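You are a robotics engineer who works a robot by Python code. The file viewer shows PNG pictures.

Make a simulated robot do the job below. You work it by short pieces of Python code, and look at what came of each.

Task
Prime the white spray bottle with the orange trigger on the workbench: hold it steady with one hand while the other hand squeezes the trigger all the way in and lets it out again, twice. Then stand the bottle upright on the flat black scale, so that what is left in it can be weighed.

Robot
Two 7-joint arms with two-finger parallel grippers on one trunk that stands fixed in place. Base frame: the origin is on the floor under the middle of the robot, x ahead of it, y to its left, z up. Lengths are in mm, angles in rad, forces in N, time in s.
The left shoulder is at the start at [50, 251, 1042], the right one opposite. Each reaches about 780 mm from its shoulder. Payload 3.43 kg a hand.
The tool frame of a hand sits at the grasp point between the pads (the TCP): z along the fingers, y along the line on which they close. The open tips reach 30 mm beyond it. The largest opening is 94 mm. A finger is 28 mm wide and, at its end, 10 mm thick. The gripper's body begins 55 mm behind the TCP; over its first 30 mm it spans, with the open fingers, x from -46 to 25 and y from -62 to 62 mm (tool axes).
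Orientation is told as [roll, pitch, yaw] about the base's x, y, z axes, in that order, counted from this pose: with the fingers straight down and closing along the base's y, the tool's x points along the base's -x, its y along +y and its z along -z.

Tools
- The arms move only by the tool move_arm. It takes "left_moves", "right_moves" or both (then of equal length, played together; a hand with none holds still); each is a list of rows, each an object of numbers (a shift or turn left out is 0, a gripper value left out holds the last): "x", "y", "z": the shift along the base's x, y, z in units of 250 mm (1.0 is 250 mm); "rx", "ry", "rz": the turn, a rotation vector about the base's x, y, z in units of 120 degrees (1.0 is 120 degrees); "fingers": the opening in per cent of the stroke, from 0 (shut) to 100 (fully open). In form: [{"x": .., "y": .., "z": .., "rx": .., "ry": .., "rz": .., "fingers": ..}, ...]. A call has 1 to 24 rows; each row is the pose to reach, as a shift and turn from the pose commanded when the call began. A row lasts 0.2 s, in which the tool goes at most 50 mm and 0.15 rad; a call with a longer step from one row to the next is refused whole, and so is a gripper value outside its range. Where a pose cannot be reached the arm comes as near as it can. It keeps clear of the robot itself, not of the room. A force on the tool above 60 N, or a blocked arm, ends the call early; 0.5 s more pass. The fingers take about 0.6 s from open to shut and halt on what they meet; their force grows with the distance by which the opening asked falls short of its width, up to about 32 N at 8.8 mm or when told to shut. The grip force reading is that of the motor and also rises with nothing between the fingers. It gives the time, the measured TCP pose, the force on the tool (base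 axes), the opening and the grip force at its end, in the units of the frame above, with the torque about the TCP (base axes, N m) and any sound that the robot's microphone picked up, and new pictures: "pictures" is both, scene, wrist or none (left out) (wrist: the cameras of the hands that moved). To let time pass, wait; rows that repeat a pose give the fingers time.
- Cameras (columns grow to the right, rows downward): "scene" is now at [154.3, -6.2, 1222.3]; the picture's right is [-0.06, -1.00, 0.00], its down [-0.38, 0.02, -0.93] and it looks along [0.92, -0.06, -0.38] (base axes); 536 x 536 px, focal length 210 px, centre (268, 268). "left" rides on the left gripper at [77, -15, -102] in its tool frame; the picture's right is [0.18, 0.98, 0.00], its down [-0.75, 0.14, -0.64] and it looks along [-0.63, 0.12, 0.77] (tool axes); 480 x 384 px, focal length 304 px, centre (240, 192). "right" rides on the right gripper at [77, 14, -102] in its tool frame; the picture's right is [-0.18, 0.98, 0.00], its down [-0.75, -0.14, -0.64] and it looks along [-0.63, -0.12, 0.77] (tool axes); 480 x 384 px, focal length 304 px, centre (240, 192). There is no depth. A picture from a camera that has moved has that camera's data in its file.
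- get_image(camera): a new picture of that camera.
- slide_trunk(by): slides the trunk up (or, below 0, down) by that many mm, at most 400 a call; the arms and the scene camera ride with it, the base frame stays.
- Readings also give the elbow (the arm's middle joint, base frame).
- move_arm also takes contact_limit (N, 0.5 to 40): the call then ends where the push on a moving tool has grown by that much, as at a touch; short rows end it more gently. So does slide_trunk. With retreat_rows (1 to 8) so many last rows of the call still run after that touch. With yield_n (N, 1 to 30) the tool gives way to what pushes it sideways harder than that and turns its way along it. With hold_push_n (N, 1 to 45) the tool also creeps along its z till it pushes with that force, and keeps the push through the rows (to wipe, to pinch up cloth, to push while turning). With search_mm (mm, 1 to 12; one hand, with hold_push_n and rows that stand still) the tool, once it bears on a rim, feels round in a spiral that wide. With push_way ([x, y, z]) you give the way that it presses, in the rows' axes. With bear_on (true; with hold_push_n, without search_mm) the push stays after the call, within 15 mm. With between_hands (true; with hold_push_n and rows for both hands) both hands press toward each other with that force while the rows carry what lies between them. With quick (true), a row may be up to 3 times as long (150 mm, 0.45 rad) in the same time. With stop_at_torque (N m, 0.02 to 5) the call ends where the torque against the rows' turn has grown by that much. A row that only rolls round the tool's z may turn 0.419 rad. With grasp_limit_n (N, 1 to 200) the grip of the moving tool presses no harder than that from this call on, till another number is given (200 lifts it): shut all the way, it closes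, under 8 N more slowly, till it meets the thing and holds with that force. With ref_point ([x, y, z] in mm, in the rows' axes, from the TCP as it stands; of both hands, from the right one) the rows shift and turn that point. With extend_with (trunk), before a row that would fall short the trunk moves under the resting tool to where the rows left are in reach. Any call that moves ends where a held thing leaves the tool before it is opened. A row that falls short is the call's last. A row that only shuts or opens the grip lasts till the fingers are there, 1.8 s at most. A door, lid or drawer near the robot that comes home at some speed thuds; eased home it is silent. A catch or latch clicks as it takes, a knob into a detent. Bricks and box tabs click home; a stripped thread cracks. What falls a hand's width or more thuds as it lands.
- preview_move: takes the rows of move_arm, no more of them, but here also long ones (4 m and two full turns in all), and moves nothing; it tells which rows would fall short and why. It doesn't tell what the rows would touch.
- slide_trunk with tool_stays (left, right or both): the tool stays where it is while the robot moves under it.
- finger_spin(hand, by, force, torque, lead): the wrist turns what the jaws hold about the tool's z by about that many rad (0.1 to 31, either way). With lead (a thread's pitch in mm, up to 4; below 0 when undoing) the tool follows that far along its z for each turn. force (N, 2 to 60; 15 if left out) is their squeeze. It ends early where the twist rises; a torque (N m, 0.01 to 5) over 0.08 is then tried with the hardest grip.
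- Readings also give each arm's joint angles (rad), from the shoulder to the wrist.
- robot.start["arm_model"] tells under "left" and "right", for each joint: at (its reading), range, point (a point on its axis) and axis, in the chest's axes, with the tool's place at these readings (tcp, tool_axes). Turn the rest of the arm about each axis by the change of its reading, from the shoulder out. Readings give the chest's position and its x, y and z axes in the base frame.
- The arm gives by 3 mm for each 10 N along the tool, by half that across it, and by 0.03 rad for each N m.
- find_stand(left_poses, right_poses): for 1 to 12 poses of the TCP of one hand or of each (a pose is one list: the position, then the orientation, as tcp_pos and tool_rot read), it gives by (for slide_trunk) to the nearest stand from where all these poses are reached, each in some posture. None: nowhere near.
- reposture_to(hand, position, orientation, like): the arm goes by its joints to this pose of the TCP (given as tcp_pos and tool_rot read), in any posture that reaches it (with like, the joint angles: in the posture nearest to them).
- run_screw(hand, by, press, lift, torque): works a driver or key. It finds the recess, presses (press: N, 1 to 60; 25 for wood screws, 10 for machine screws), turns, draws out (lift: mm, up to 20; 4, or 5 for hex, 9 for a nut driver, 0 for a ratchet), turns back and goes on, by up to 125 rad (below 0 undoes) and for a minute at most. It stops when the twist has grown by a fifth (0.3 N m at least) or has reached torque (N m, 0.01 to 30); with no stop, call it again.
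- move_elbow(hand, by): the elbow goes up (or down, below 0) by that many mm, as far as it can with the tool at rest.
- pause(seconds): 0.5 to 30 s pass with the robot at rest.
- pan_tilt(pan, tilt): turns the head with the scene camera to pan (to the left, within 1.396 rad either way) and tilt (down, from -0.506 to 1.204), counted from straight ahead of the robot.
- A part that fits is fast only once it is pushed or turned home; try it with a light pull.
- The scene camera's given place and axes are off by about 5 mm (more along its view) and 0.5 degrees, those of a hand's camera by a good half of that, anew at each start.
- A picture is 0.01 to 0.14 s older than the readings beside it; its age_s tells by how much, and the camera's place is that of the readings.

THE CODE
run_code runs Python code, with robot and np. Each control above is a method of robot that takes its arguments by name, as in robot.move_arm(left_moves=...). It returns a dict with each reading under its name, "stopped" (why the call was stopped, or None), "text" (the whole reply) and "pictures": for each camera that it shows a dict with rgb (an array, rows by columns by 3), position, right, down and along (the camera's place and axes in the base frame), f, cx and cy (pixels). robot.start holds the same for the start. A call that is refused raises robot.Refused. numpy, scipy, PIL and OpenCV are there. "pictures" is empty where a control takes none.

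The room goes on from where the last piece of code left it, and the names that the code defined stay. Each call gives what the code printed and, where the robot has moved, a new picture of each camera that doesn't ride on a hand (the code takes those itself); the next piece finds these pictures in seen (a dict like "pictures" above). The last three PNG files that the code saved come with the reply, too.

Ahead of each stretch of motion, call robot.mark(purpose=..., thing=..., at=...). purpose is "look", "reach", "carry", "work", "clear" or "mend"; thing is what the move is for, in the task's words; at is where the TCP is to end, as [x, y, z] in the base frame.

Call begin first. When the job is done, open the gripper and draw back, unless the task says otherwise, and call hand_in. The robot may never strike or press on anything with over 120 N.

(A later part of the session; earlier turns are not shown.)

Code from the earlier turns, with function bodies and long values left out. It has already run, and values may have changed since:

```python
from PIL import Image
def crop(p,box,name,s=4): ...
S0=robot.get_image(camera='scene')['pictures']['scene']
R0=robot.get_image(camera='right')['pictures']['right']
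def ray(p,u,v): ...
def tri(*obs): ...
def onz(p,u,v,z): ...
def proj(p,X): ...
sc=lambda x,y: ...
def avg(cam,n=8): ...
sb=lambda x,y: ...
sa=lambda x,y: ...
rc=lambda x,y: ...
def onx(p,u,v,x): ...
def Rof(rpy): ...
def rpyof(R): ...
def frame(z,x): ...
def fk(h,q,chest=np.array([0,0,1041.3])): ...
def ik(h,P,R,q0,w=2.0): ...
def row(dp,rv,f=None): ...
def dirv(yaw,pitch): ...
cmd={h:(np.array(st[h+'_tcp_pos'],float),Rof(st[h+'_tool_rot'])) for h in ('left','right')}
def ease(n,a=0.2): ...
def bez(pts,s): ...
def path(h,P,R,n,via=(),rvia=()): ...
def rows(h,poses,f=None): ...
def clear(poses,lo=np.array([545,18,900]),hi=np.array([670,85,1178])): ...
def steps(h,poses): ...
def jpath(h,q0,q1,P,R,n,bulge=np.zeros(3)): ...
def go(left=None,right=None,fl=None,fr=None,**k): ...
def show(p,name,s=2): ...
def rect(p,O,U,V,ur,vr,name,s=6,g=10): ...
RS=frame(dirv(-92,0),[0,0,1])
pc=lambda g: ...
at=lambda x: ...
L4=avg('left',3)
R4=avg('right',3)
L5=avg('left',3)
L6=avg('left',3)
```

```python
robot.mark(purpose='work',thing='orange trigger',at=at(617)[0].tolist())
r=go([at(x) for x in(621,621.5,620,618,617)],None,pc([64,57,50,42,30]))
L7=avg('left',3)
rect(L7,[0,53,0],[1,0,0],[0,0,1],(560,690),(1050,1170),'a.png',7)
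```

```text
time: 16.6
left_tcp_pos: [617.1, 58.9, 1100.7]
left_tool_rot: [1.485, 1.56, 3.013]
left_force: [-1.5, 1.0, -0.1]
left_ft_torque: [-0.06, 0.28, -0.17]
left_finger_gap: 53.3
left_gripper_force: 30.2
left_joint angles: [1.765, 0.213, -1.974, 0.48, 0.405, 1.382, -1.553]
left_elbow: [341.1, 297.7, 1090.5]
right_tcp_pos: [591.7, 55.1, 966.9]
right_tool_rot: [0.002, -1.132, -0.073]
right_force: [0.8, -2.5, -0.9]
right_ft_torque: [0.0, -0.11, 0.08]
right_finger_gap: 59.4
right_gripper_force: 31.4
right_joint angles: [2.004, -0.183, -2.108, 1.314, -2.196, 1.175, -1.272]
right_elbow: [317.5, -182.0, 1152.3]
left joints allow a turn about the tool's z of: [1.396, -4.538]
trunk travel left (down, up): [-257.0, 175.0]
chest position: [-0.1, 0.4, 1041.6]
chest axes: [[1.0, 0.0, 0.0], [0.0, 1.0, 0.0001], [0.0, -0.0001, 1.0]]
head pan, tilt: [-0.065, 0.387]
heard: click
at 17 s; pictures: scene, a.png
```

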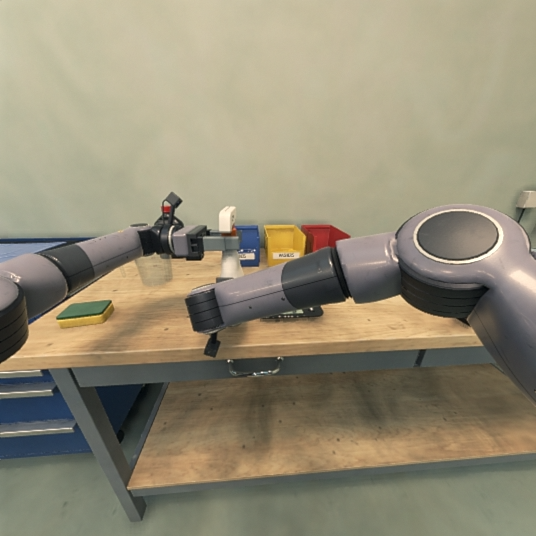

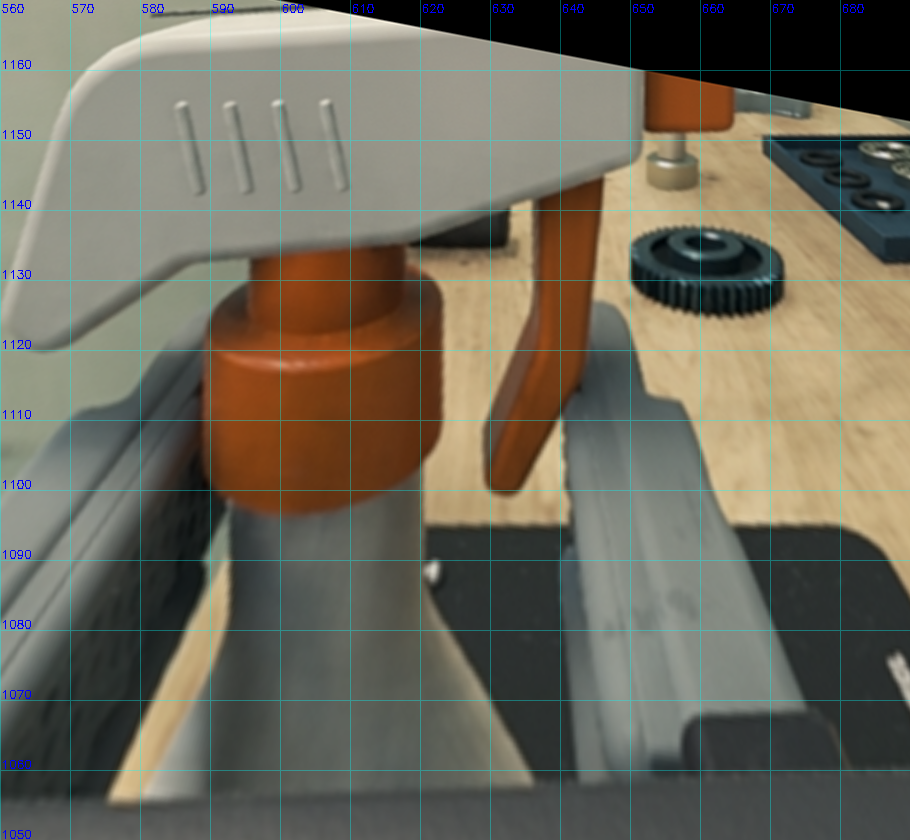

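```python
robot.mark(purpose='work',thing='orange trigger',at=at(622)[0].tolist())
r=go([at(x) for x in(617.5,619.5,621.5,622)],None,pc([56,65,76,88]))
L8=avg('left',1)
rect(L8,[0,53,0],[1,0,0],[0,0,1],(560,690),(1050,1170),'a.png',7)
PB=np.array([592,165,1108.]);RB=frame(dirv(-78,0),[0,0,1])
pl=path('left',PB,RB,8,[[622,125,1101.5]],[np.zeros(3)])
t=robot.preview_move(left_moves=rows('left',pl))['text'];print(t,[p.round().tolist() for p,_ in pl])
if 'every row' in t and r['left_finger_gap']>80:
    robot.mark(purpose='clear',thing='orange trigger',at=PB.tolist())
    r=go(pl,None,100)
L9=avg('left',3);show(L9,'left.png')
ims=[rect(p,[0,0,918],[0,-1,0],[1,0,0],(-30,210),(540,830),None,2,20) for p in(S0,R0,L9,L4)]
Image.fromarray(np.vstack([np.hstack(ims[:2]),np.hstack(ims[2:])])).save('b.png')
```

```text
time: 17.8
left_tcp_pos: [623.1, 59.3, 1101.4]
left_tool_rot: [-2.272, 1.568, -0.736]
left_force: [0.6, 0.5, -0.1]
left_ft_torque: [-0.01, -0.03, -0.03]
left_finger_gap: 88.5
left_gripper_force: 0.1
left_joint angles: [1.745, 0.168, -1.97, 0.377, 0.401, 1.426, -1.543]
left_elbow: [344.2, 283.8, 1085.0]
right_tcp_pos: [591.5, 55.8, 966.8]
right_tool_rot: [0.0, -1.13, -0.072]
right_force: [0.8, 0.9, -0.1]
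right_ft_torque: [-0.02, -0.04, 0.02]
right_finger_gap: 59.4
right_gripper_force: 31.7
right_joint angles: [2.004, -0.185, -2.105, 1.309, -2.189, 1.175, -1.279]
right_elbow: [317.5, -182.0, 1152.3]
left joints allow a turn about the tool's z of: [1.396, -4.538]
trunk travel left (down, up): [-257.0, 175.0]
chest position: [-0.1, 0.5, 1041.6]
chest axes: [[1.0, 0.0, 0.0], [0.0, 1.0, -0.0001], [0.0, 0.0001, 1.0]]
head pan, tilt: [-0.065, 0.387]
every row is in reach [[622.0, 65.0, 1102.0], [621.0, 83.0, 1102.0], [618.0, 102.0, 1102.0], [614.0, 119.0, 1103.0], [609.0, 134.0, 1104.0], [602.0, 149.0, 1106.0], [595.0, 161.0, 1107.0], [592.0, 165.0, 1108.0]]
time: 19.7
left_tcp_pos: [592.5, 164.3, 1108.0]
left_tool_rot: [-1.553, 1.568, 0.229]
left_force: [0.0, 0.1, 0.3]
left_ft_torque: [0.02, 0.02, -0.02]
left_finger_gap: 94.0
left_gripper_force: 0.1
left_joint angles: [1.958, 0.696, -2.063, 1.126, 0.414, 1.021, -1.665]
left_elbow: [275.7, 430.2, 1124.6]
right_tcp_pos: [591.5, 55.8, 966.8]
right_tool_rot: [0.0, -1.132, -0.07]
right_force: [0.0, -0.3, -0.6]
right_ft_torque: [0.02, -0.1, 0.08]
right_finger_gap: 59.4
right_gripper_force: 31.3
right_joint angles: [2.004, -0.185, -2.107, 1.311, -2.19, 1.175, -1.278]
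right_elbow: [317.5, -182.0, 1152.3]
left joints allow a turn about the tool's z of: [1.92, -4.887]
trunk travel left (down, up): [-257.0, 175.0]
chest position: [-0.2, 0.6, 1041.2]
chest axes: [[1.0, 0.0, 0.0001], [0.0, 1.0, -0.0002], [-0.0001, 0.0002, 1.0]]
head pan, tilt: [-0.065, 0.387]
at 20 s; pictures: scene, a.png, left.png, b.png
```

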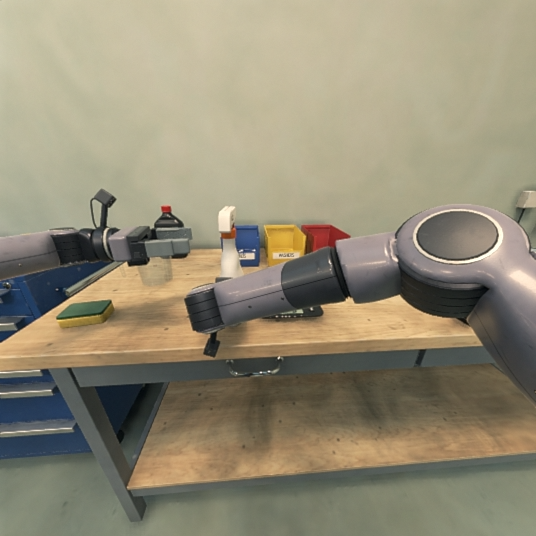

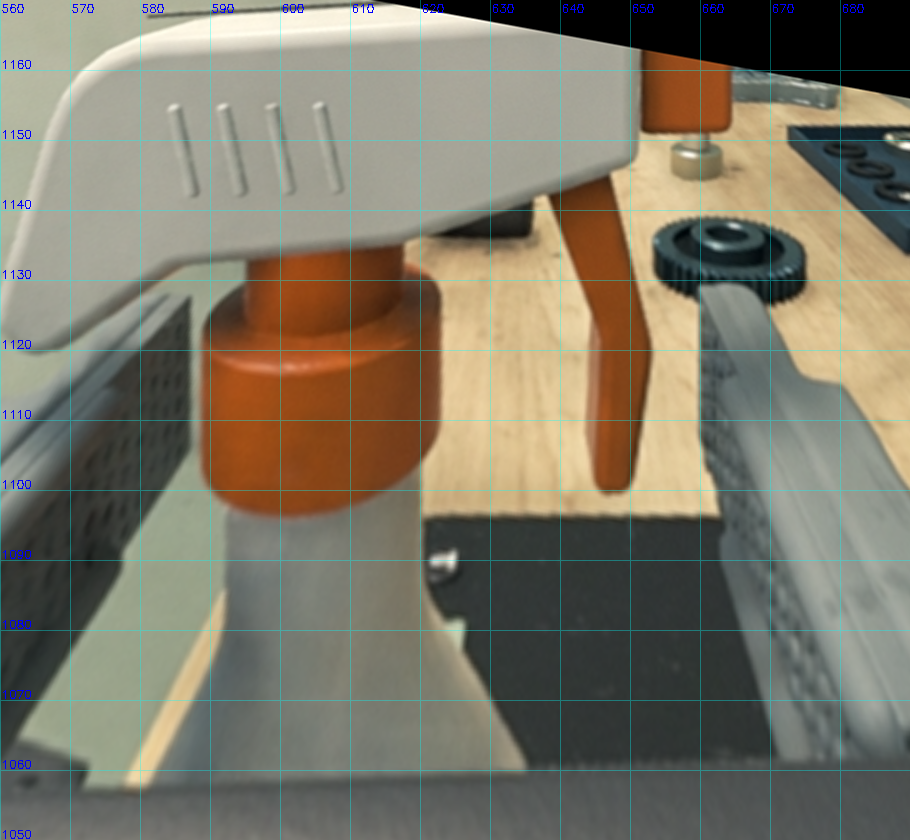

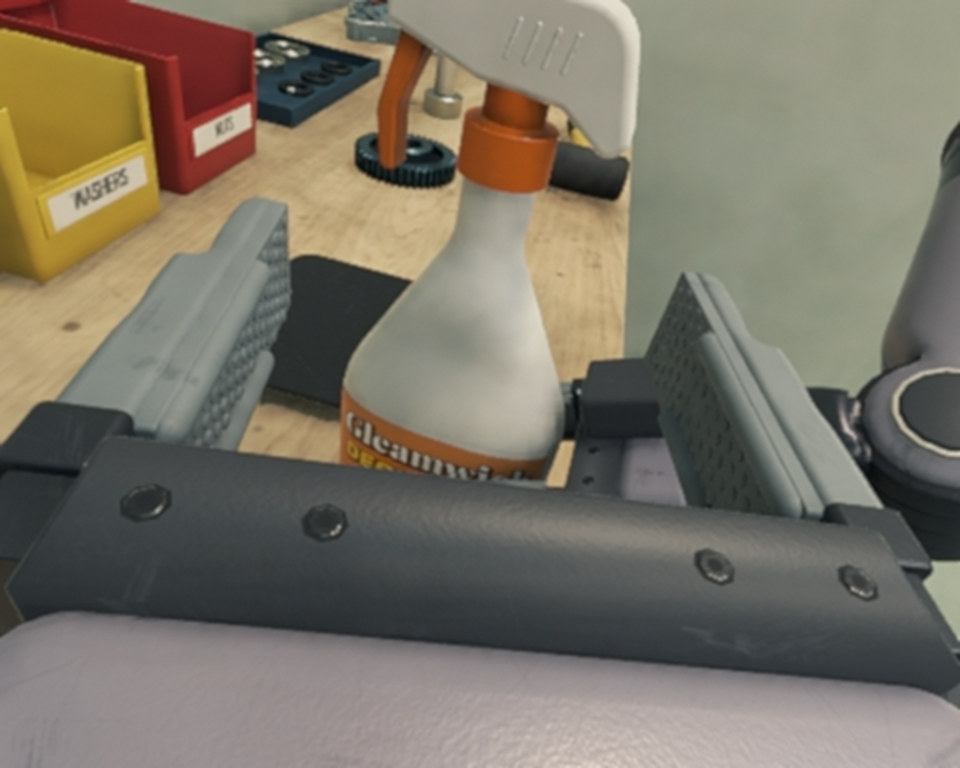

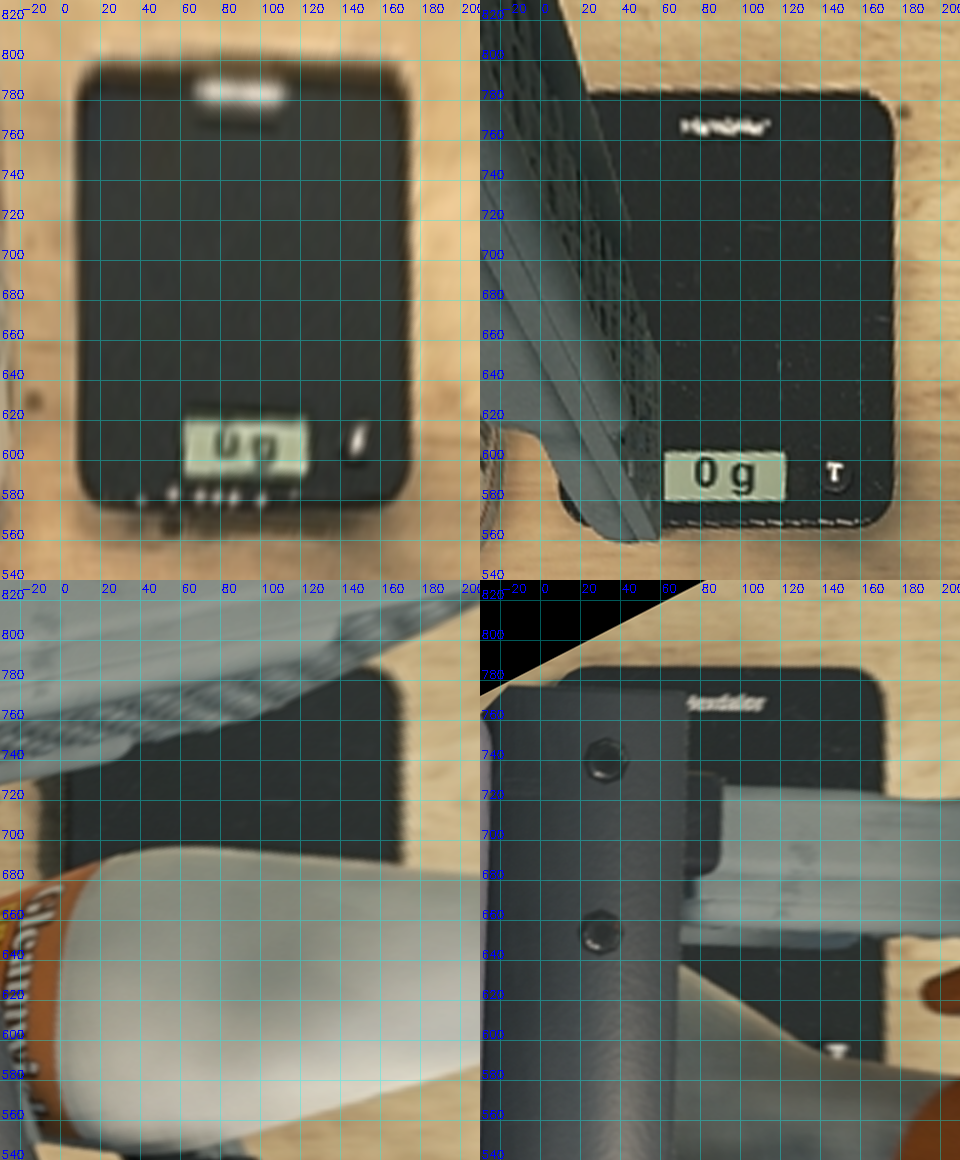

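```python
RP=frame(dirv(0,25),[0,0,-1]);PP=np.array([667,-91,966+32.])
pr=path('right',PP,RP,14,[[591,55,1040],[660,-80,1022]])
print([p.round().tolist() for p,_ in pr],steps('right',pr))
t=robot.preview_move(right_moves=rows('right',pr+[(PP-[0,0,22],RP),(PP+[-110,0,25],RP)]))['text'];print(t)
if 'every row' in t:
    robot.mark(purpose='carry',thing='white spray bottle',at=[667,-91,987])
    r=go(None,pr)
    L10=avg('left',3);R10=avg('right',3);show(L10,'left.png');show(R10,'right.png')
```

```text
[[591.0, 55.0, 969.0], [592.0, 53.0, 979.0], [595.0, 47.0, 992.0], [601.0, 36.0, 1004.0], [608.0, 22.0, 1012.0], [617.0, 5.0, 1017.0], [626.0, -14.0, 1019.0], [636.0, -33.0, 1019.0], [645.0, -51.0, 1016.0], [654.0, -66.0, 1013.0], [661.0, -79.0, 1008.0], [665.0, -87.0, 1002.0], [667.0, -90.0, 999.0], [667.0, -91.0, 998.0]] (np.float64(21.1), 0.007)
every row is in reach
time: 23.7
left_tcp_pos: [592.9, 164.4, 1106.2]
left_tool_rot: [-1.036, 1.57, 0.742]
left_force: [-0.6, -0.5, 0.1]
left_ft_torque: [-0.03, -0.02, 0.01]
left_finger_gap: 94.0
left_gripper_force: 0.1
left_joint angles: [1.957, 0.696, -2.063, 1.124, 0.414, 1.025, -1.663]
left_elbow: [278.4, 429.3, 1123.3]
right_tcp_pos: [667.5, -89.7, 998.1]
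right_tool_rot: [-0.002, -1.131, 0.0]
right_force: [1.0, -0.5, -8.1]
right_ft_torque: [-0.01, 0.17, 0.0]
right_finger_gap: 59.4
right_gripper_force: 31.3
right_joint angles: [2.04, 0.222, -2.162, 1.395, -2.276, 0.866, -1.491]
right_elbow: [315.8, -301.6, 1165.3]
right joints allow a turn about the tool's z of: [5.236, -1.745]
trunk travel left (down, up): [-257.0, 175.0]
chest position: [0.3, -0.8, 1042.2]
chest axes: [[1.0, 0.0, -0.0009], [0.0, 1.0, 0.0001], [0.0009, -0.0001, 1.0]]
head pan, tilt: [-0.065, 0.387]
at 24 s; pictures: scene, left.png, right.png
```

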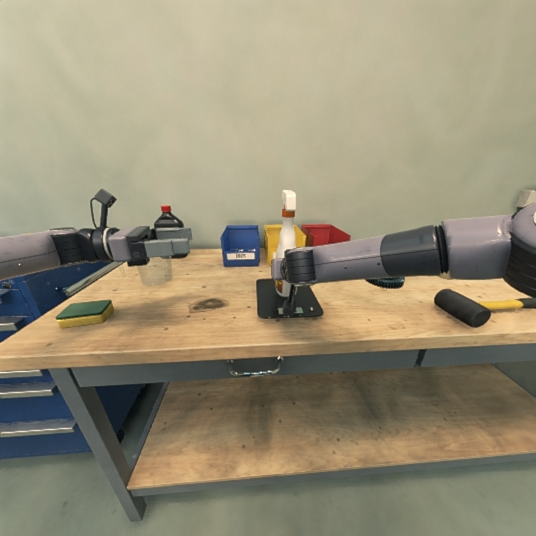

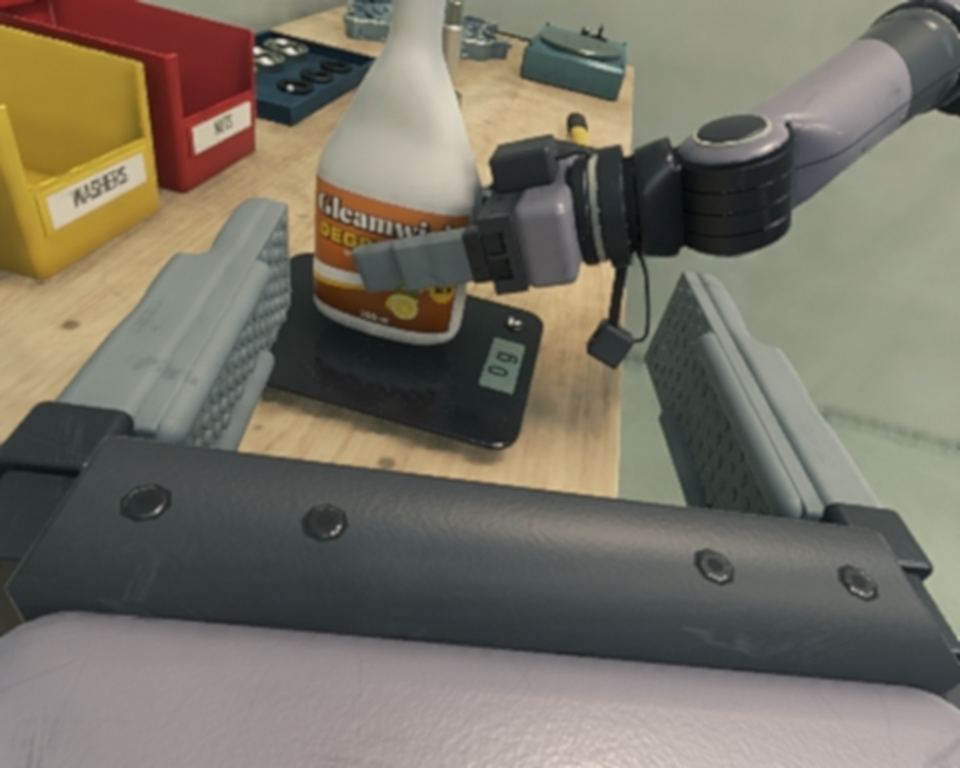

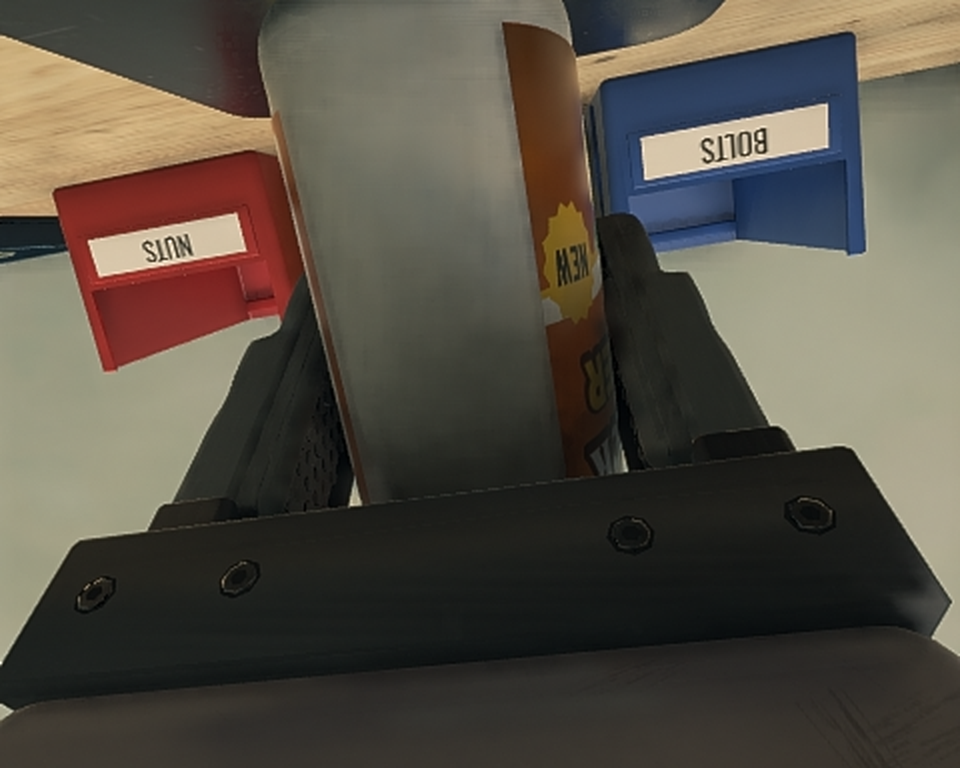

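```python
r=go(None,[(PP-[0,0,d],RP) for d in (3,6,8,10,12,14,16,18,20,22)],contact_limit=5)
L11=avg('left',3);show(L11,'left.png')
```

```text
time: 26.1
left_tcp_pos: [592.7, 164.5, 1106.2]
left_tool_rot: [-1.102, 1.571, 0.675]
left_force: [0.3, -0.4, -0.1]
left_ft_torque: [-0.01, -0.01, 0.0]
left_finger_gap: 94.0
left_gripper_force: 0.1
left_joint angles: [1.957, 0.696, -2.063, 1.124, 0.414, 1.025, -1.663]
left_elbow: [278.4, 429.3, 1123.3]
right_tcp_pos: [667.2, -90.4, 983.7]
right_tool_rot: [-0.003, -1.135, 0.002]
right_force: [0.6, -0.6, -5.2]
right_ft_torque: [0.05, 0.04, -0.01]
right_finger_gap: 59.4
right_gripper_force: 31.6
right_joint angles: [2.016, 0.223, -2.169, 1.403, -2.325, 0.869, -1.45]
right_elbow: [319.1, -302.6, 1158.9]
right joints allow a turn about the tool's z of: [5.061, -1.745]
trunk travel left (down, up): [-257.0, 174.0]
chest position: [-0.0, -0.8, 1042.2]
chest axes: [[1.0, 0.0, -0.0006], [0.0, 1.0, 0.0001], [0.0006, -0.0001, 1.0]]
head pan, tilt: [-0.065, 0.387]
stopped in row 9 (right hand): the force on the tool changed by as much as was asked; the commanded pose now lies on the row's line, as far along as the tool got
at 26 s; pictures: scene, left.png
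```

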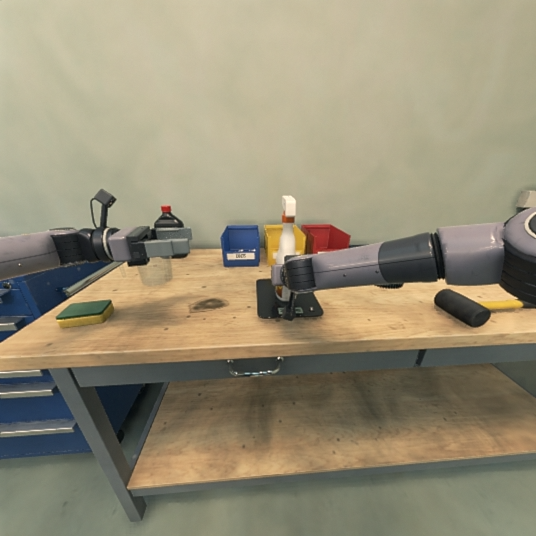

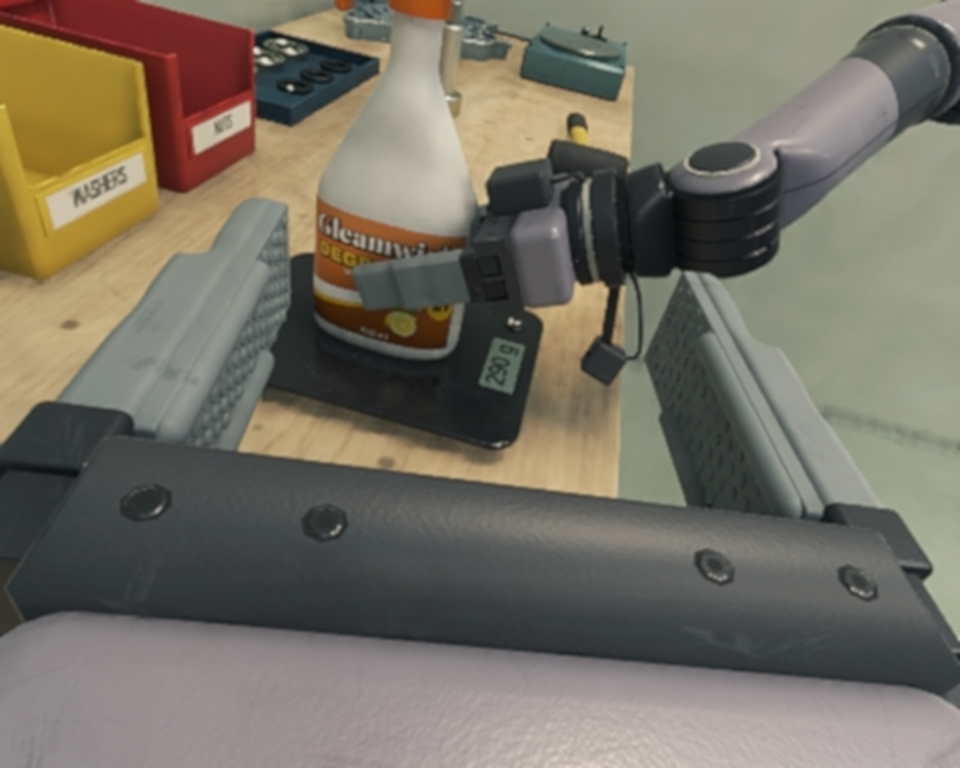

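```python
P0,Rn=cmd['right'];Pd=P0-[0,0,0.6];PE=np.array([535,-91,1030.])
robot.mark(purpose='clear',thing='white spray bottle',at=PE.tolist())
r=go(None,[(Pd,Rn)]*2,None,[70,100])
pr=path('right',PE,Rn,8)
t=robot.preview_move(right_moves=rows('right',pr))['text'];print(t)
if r['right_finger_gap']>85 and 'every row' in t:
    r=go(None,pr,None,100)
L12=avg('left',3);R12=avg('right',3);show(L12,'left.png');show(R12,'right.png')
S2=avg('scene',3);crop(S2,(170,180,370,345),'a.png',5)
```

```text
time: 28.1
left_tcp_pos: [591.8, 164.7, 1107.7]
left_tool_rot: [-1.313, 1.567, 0.466]
left_force: [0.6, 1.0, -0.2]
left_ft_torque: [0.03, 0.02, -0.03]
left_finger_gap: 94.0
left_gripper_force: 0.0
left_joint angles: [1.957, 0.696, -2.063, 1.124, 0.414, 1.025, -1.663]
left_elbow: [278.4, 429.3, 1123.3]
right_tcp_pos: [666.9, -90.5, 981.8]
right_tool_rot: [0.0, -1.128, -0.002]
right_force: [-0.9, -0.3, -0.2]
right_ft_torque: [0.02, 0.01, -0.02]
right_finger_gap: 93.5
right_gripper_force: 0.0
right_joint angles: [2.011, 0.222, -2.169, 1.396, -2.316, 0.866, -1.457]
right_elbow: [320.2, -300.8, 1155.6]
right joints allow a turn about the tool's z of: [5.061, -1.745]
trunk travel left (down, up): [-257.0, 174.0]
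chest position: [-0.1, 0.1, 1041.9]
chest axes: [[1.0, 0.0, 0.0], [0.0, 1.0, 0.0], [0.0, 0.0, 1.0]]
head pan, tilt: [-0.065, 0.387]
every row is in reach
time: 30.1
left_tcp_pos: [591.8, 164.6, 1107.7]
left_tool_rot: [-1.306, 1.568, 0.472]
left_force: [0.8, -0.1, 0.3]
left_ft_torque: [0.0, -0.02, 0.0]
left_finger_gap: 94.0
left_gripper_force: 0.0
left_joint angles: [1.955, 0.696, -2.063, 1.124, 0.414, 1.025, -1.665]
left_elbow: [278.4, 429.3, 1123.3]
right_tcp_pos: [532.8, -90.6, 1029.5]
right_tool_rot: [0.004, -1.132, -0.004]
right_force: [-1.0, 0.2, 0.0]
right_ft_torque: [0.01, 0.01, -0.03]
right_finger_gap: 93.5
right_gripper_force: 0.1
right_joint angles: [2.269, 0.379, -2.1, 1.97, -2.267, 1.166, -1.286]
right_elbow: [275.0, -345.9, 1214.8]
right joints allow a turn about the tool's z of: [5.061, -2.094]
trunk travel left (down, up): [-257.0, 174.0]
chest position: [-0.1, -0.0, 1042.4]
chest axes: [[1.0, 0.0, 0.0], [0.0, 1.0, 0.0001], [0.0, -0.0001, 1.0]]
head pan, tilt: [-0.065, 0.387]
at 30 s; pictures: scene, left.png, right.png, a.png
```

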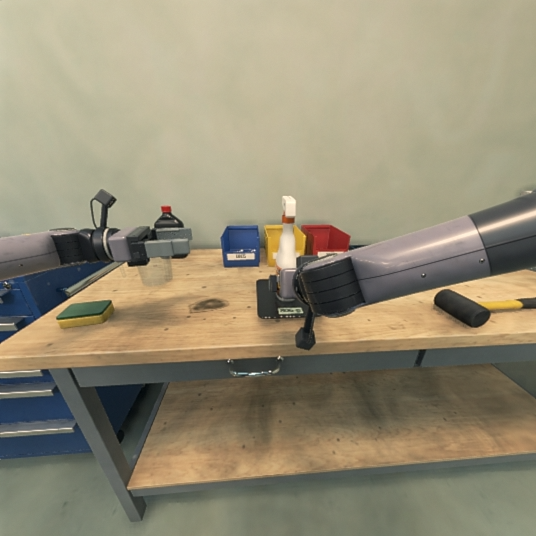

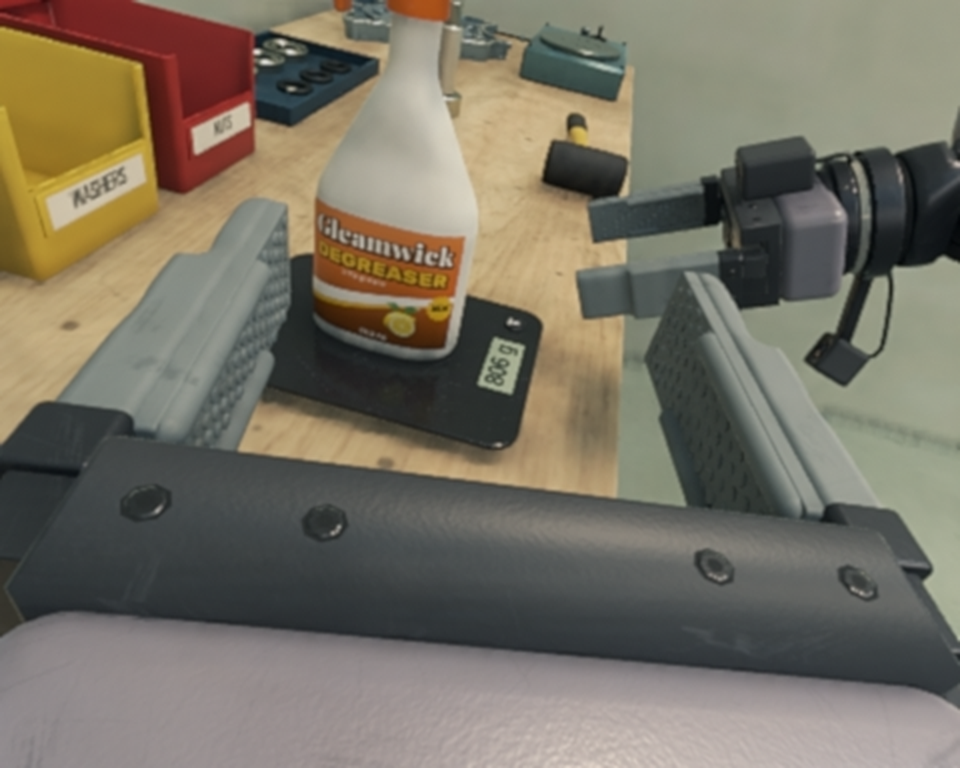

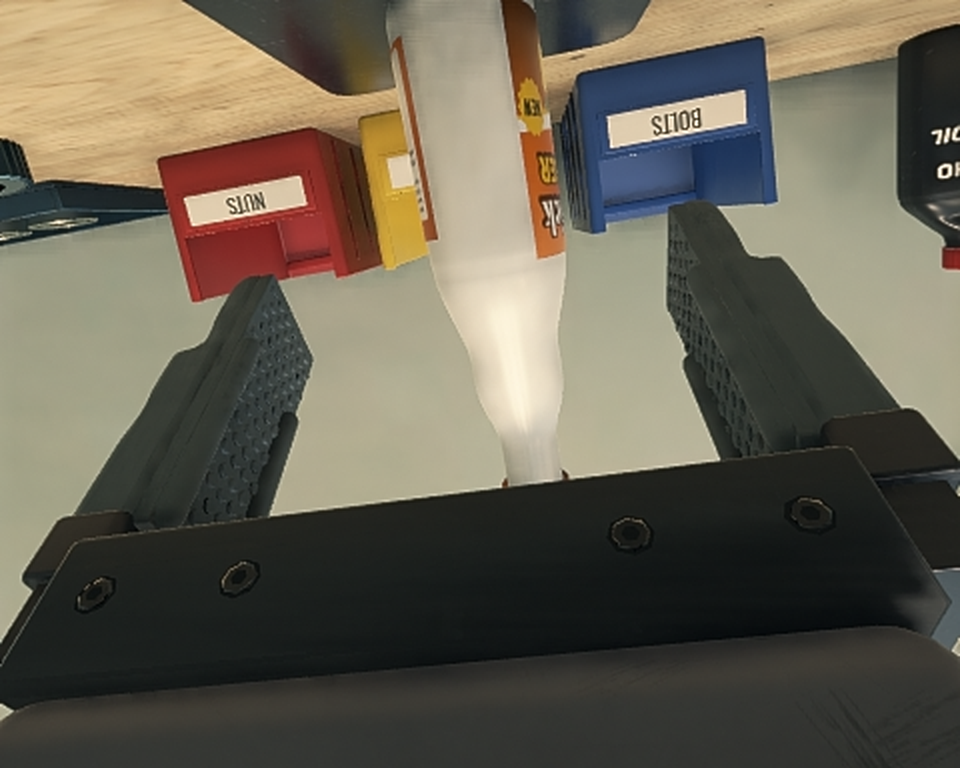

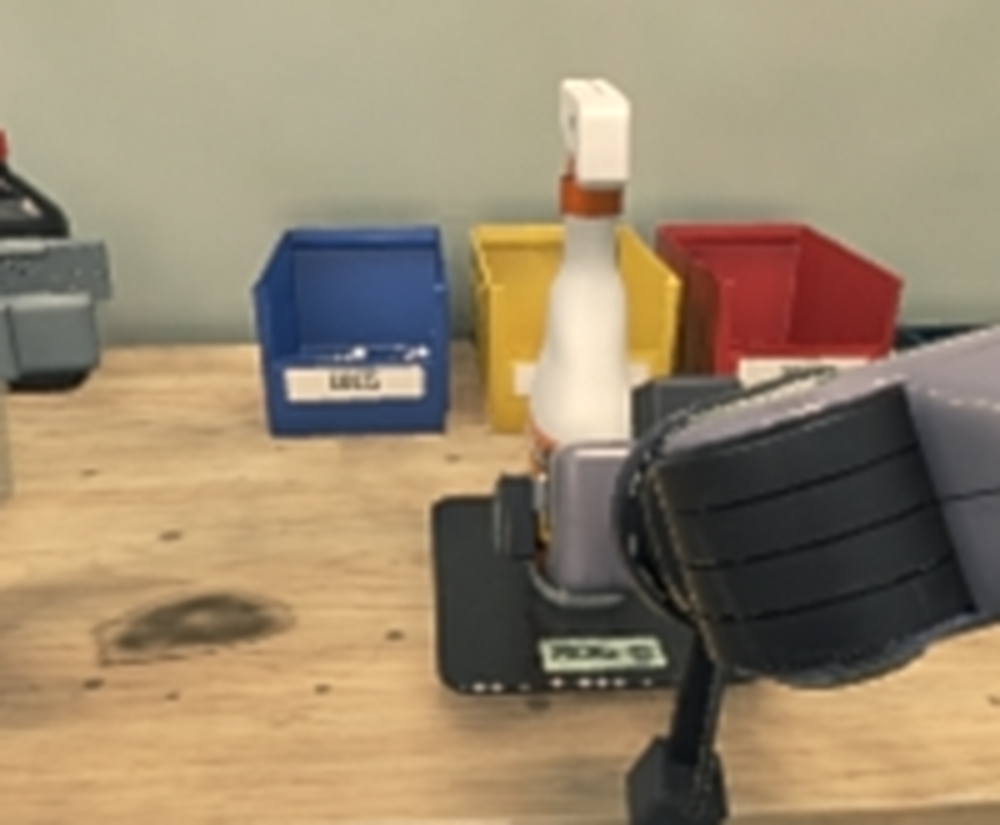

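Request:
hand_in()

```text
Handed in.
```

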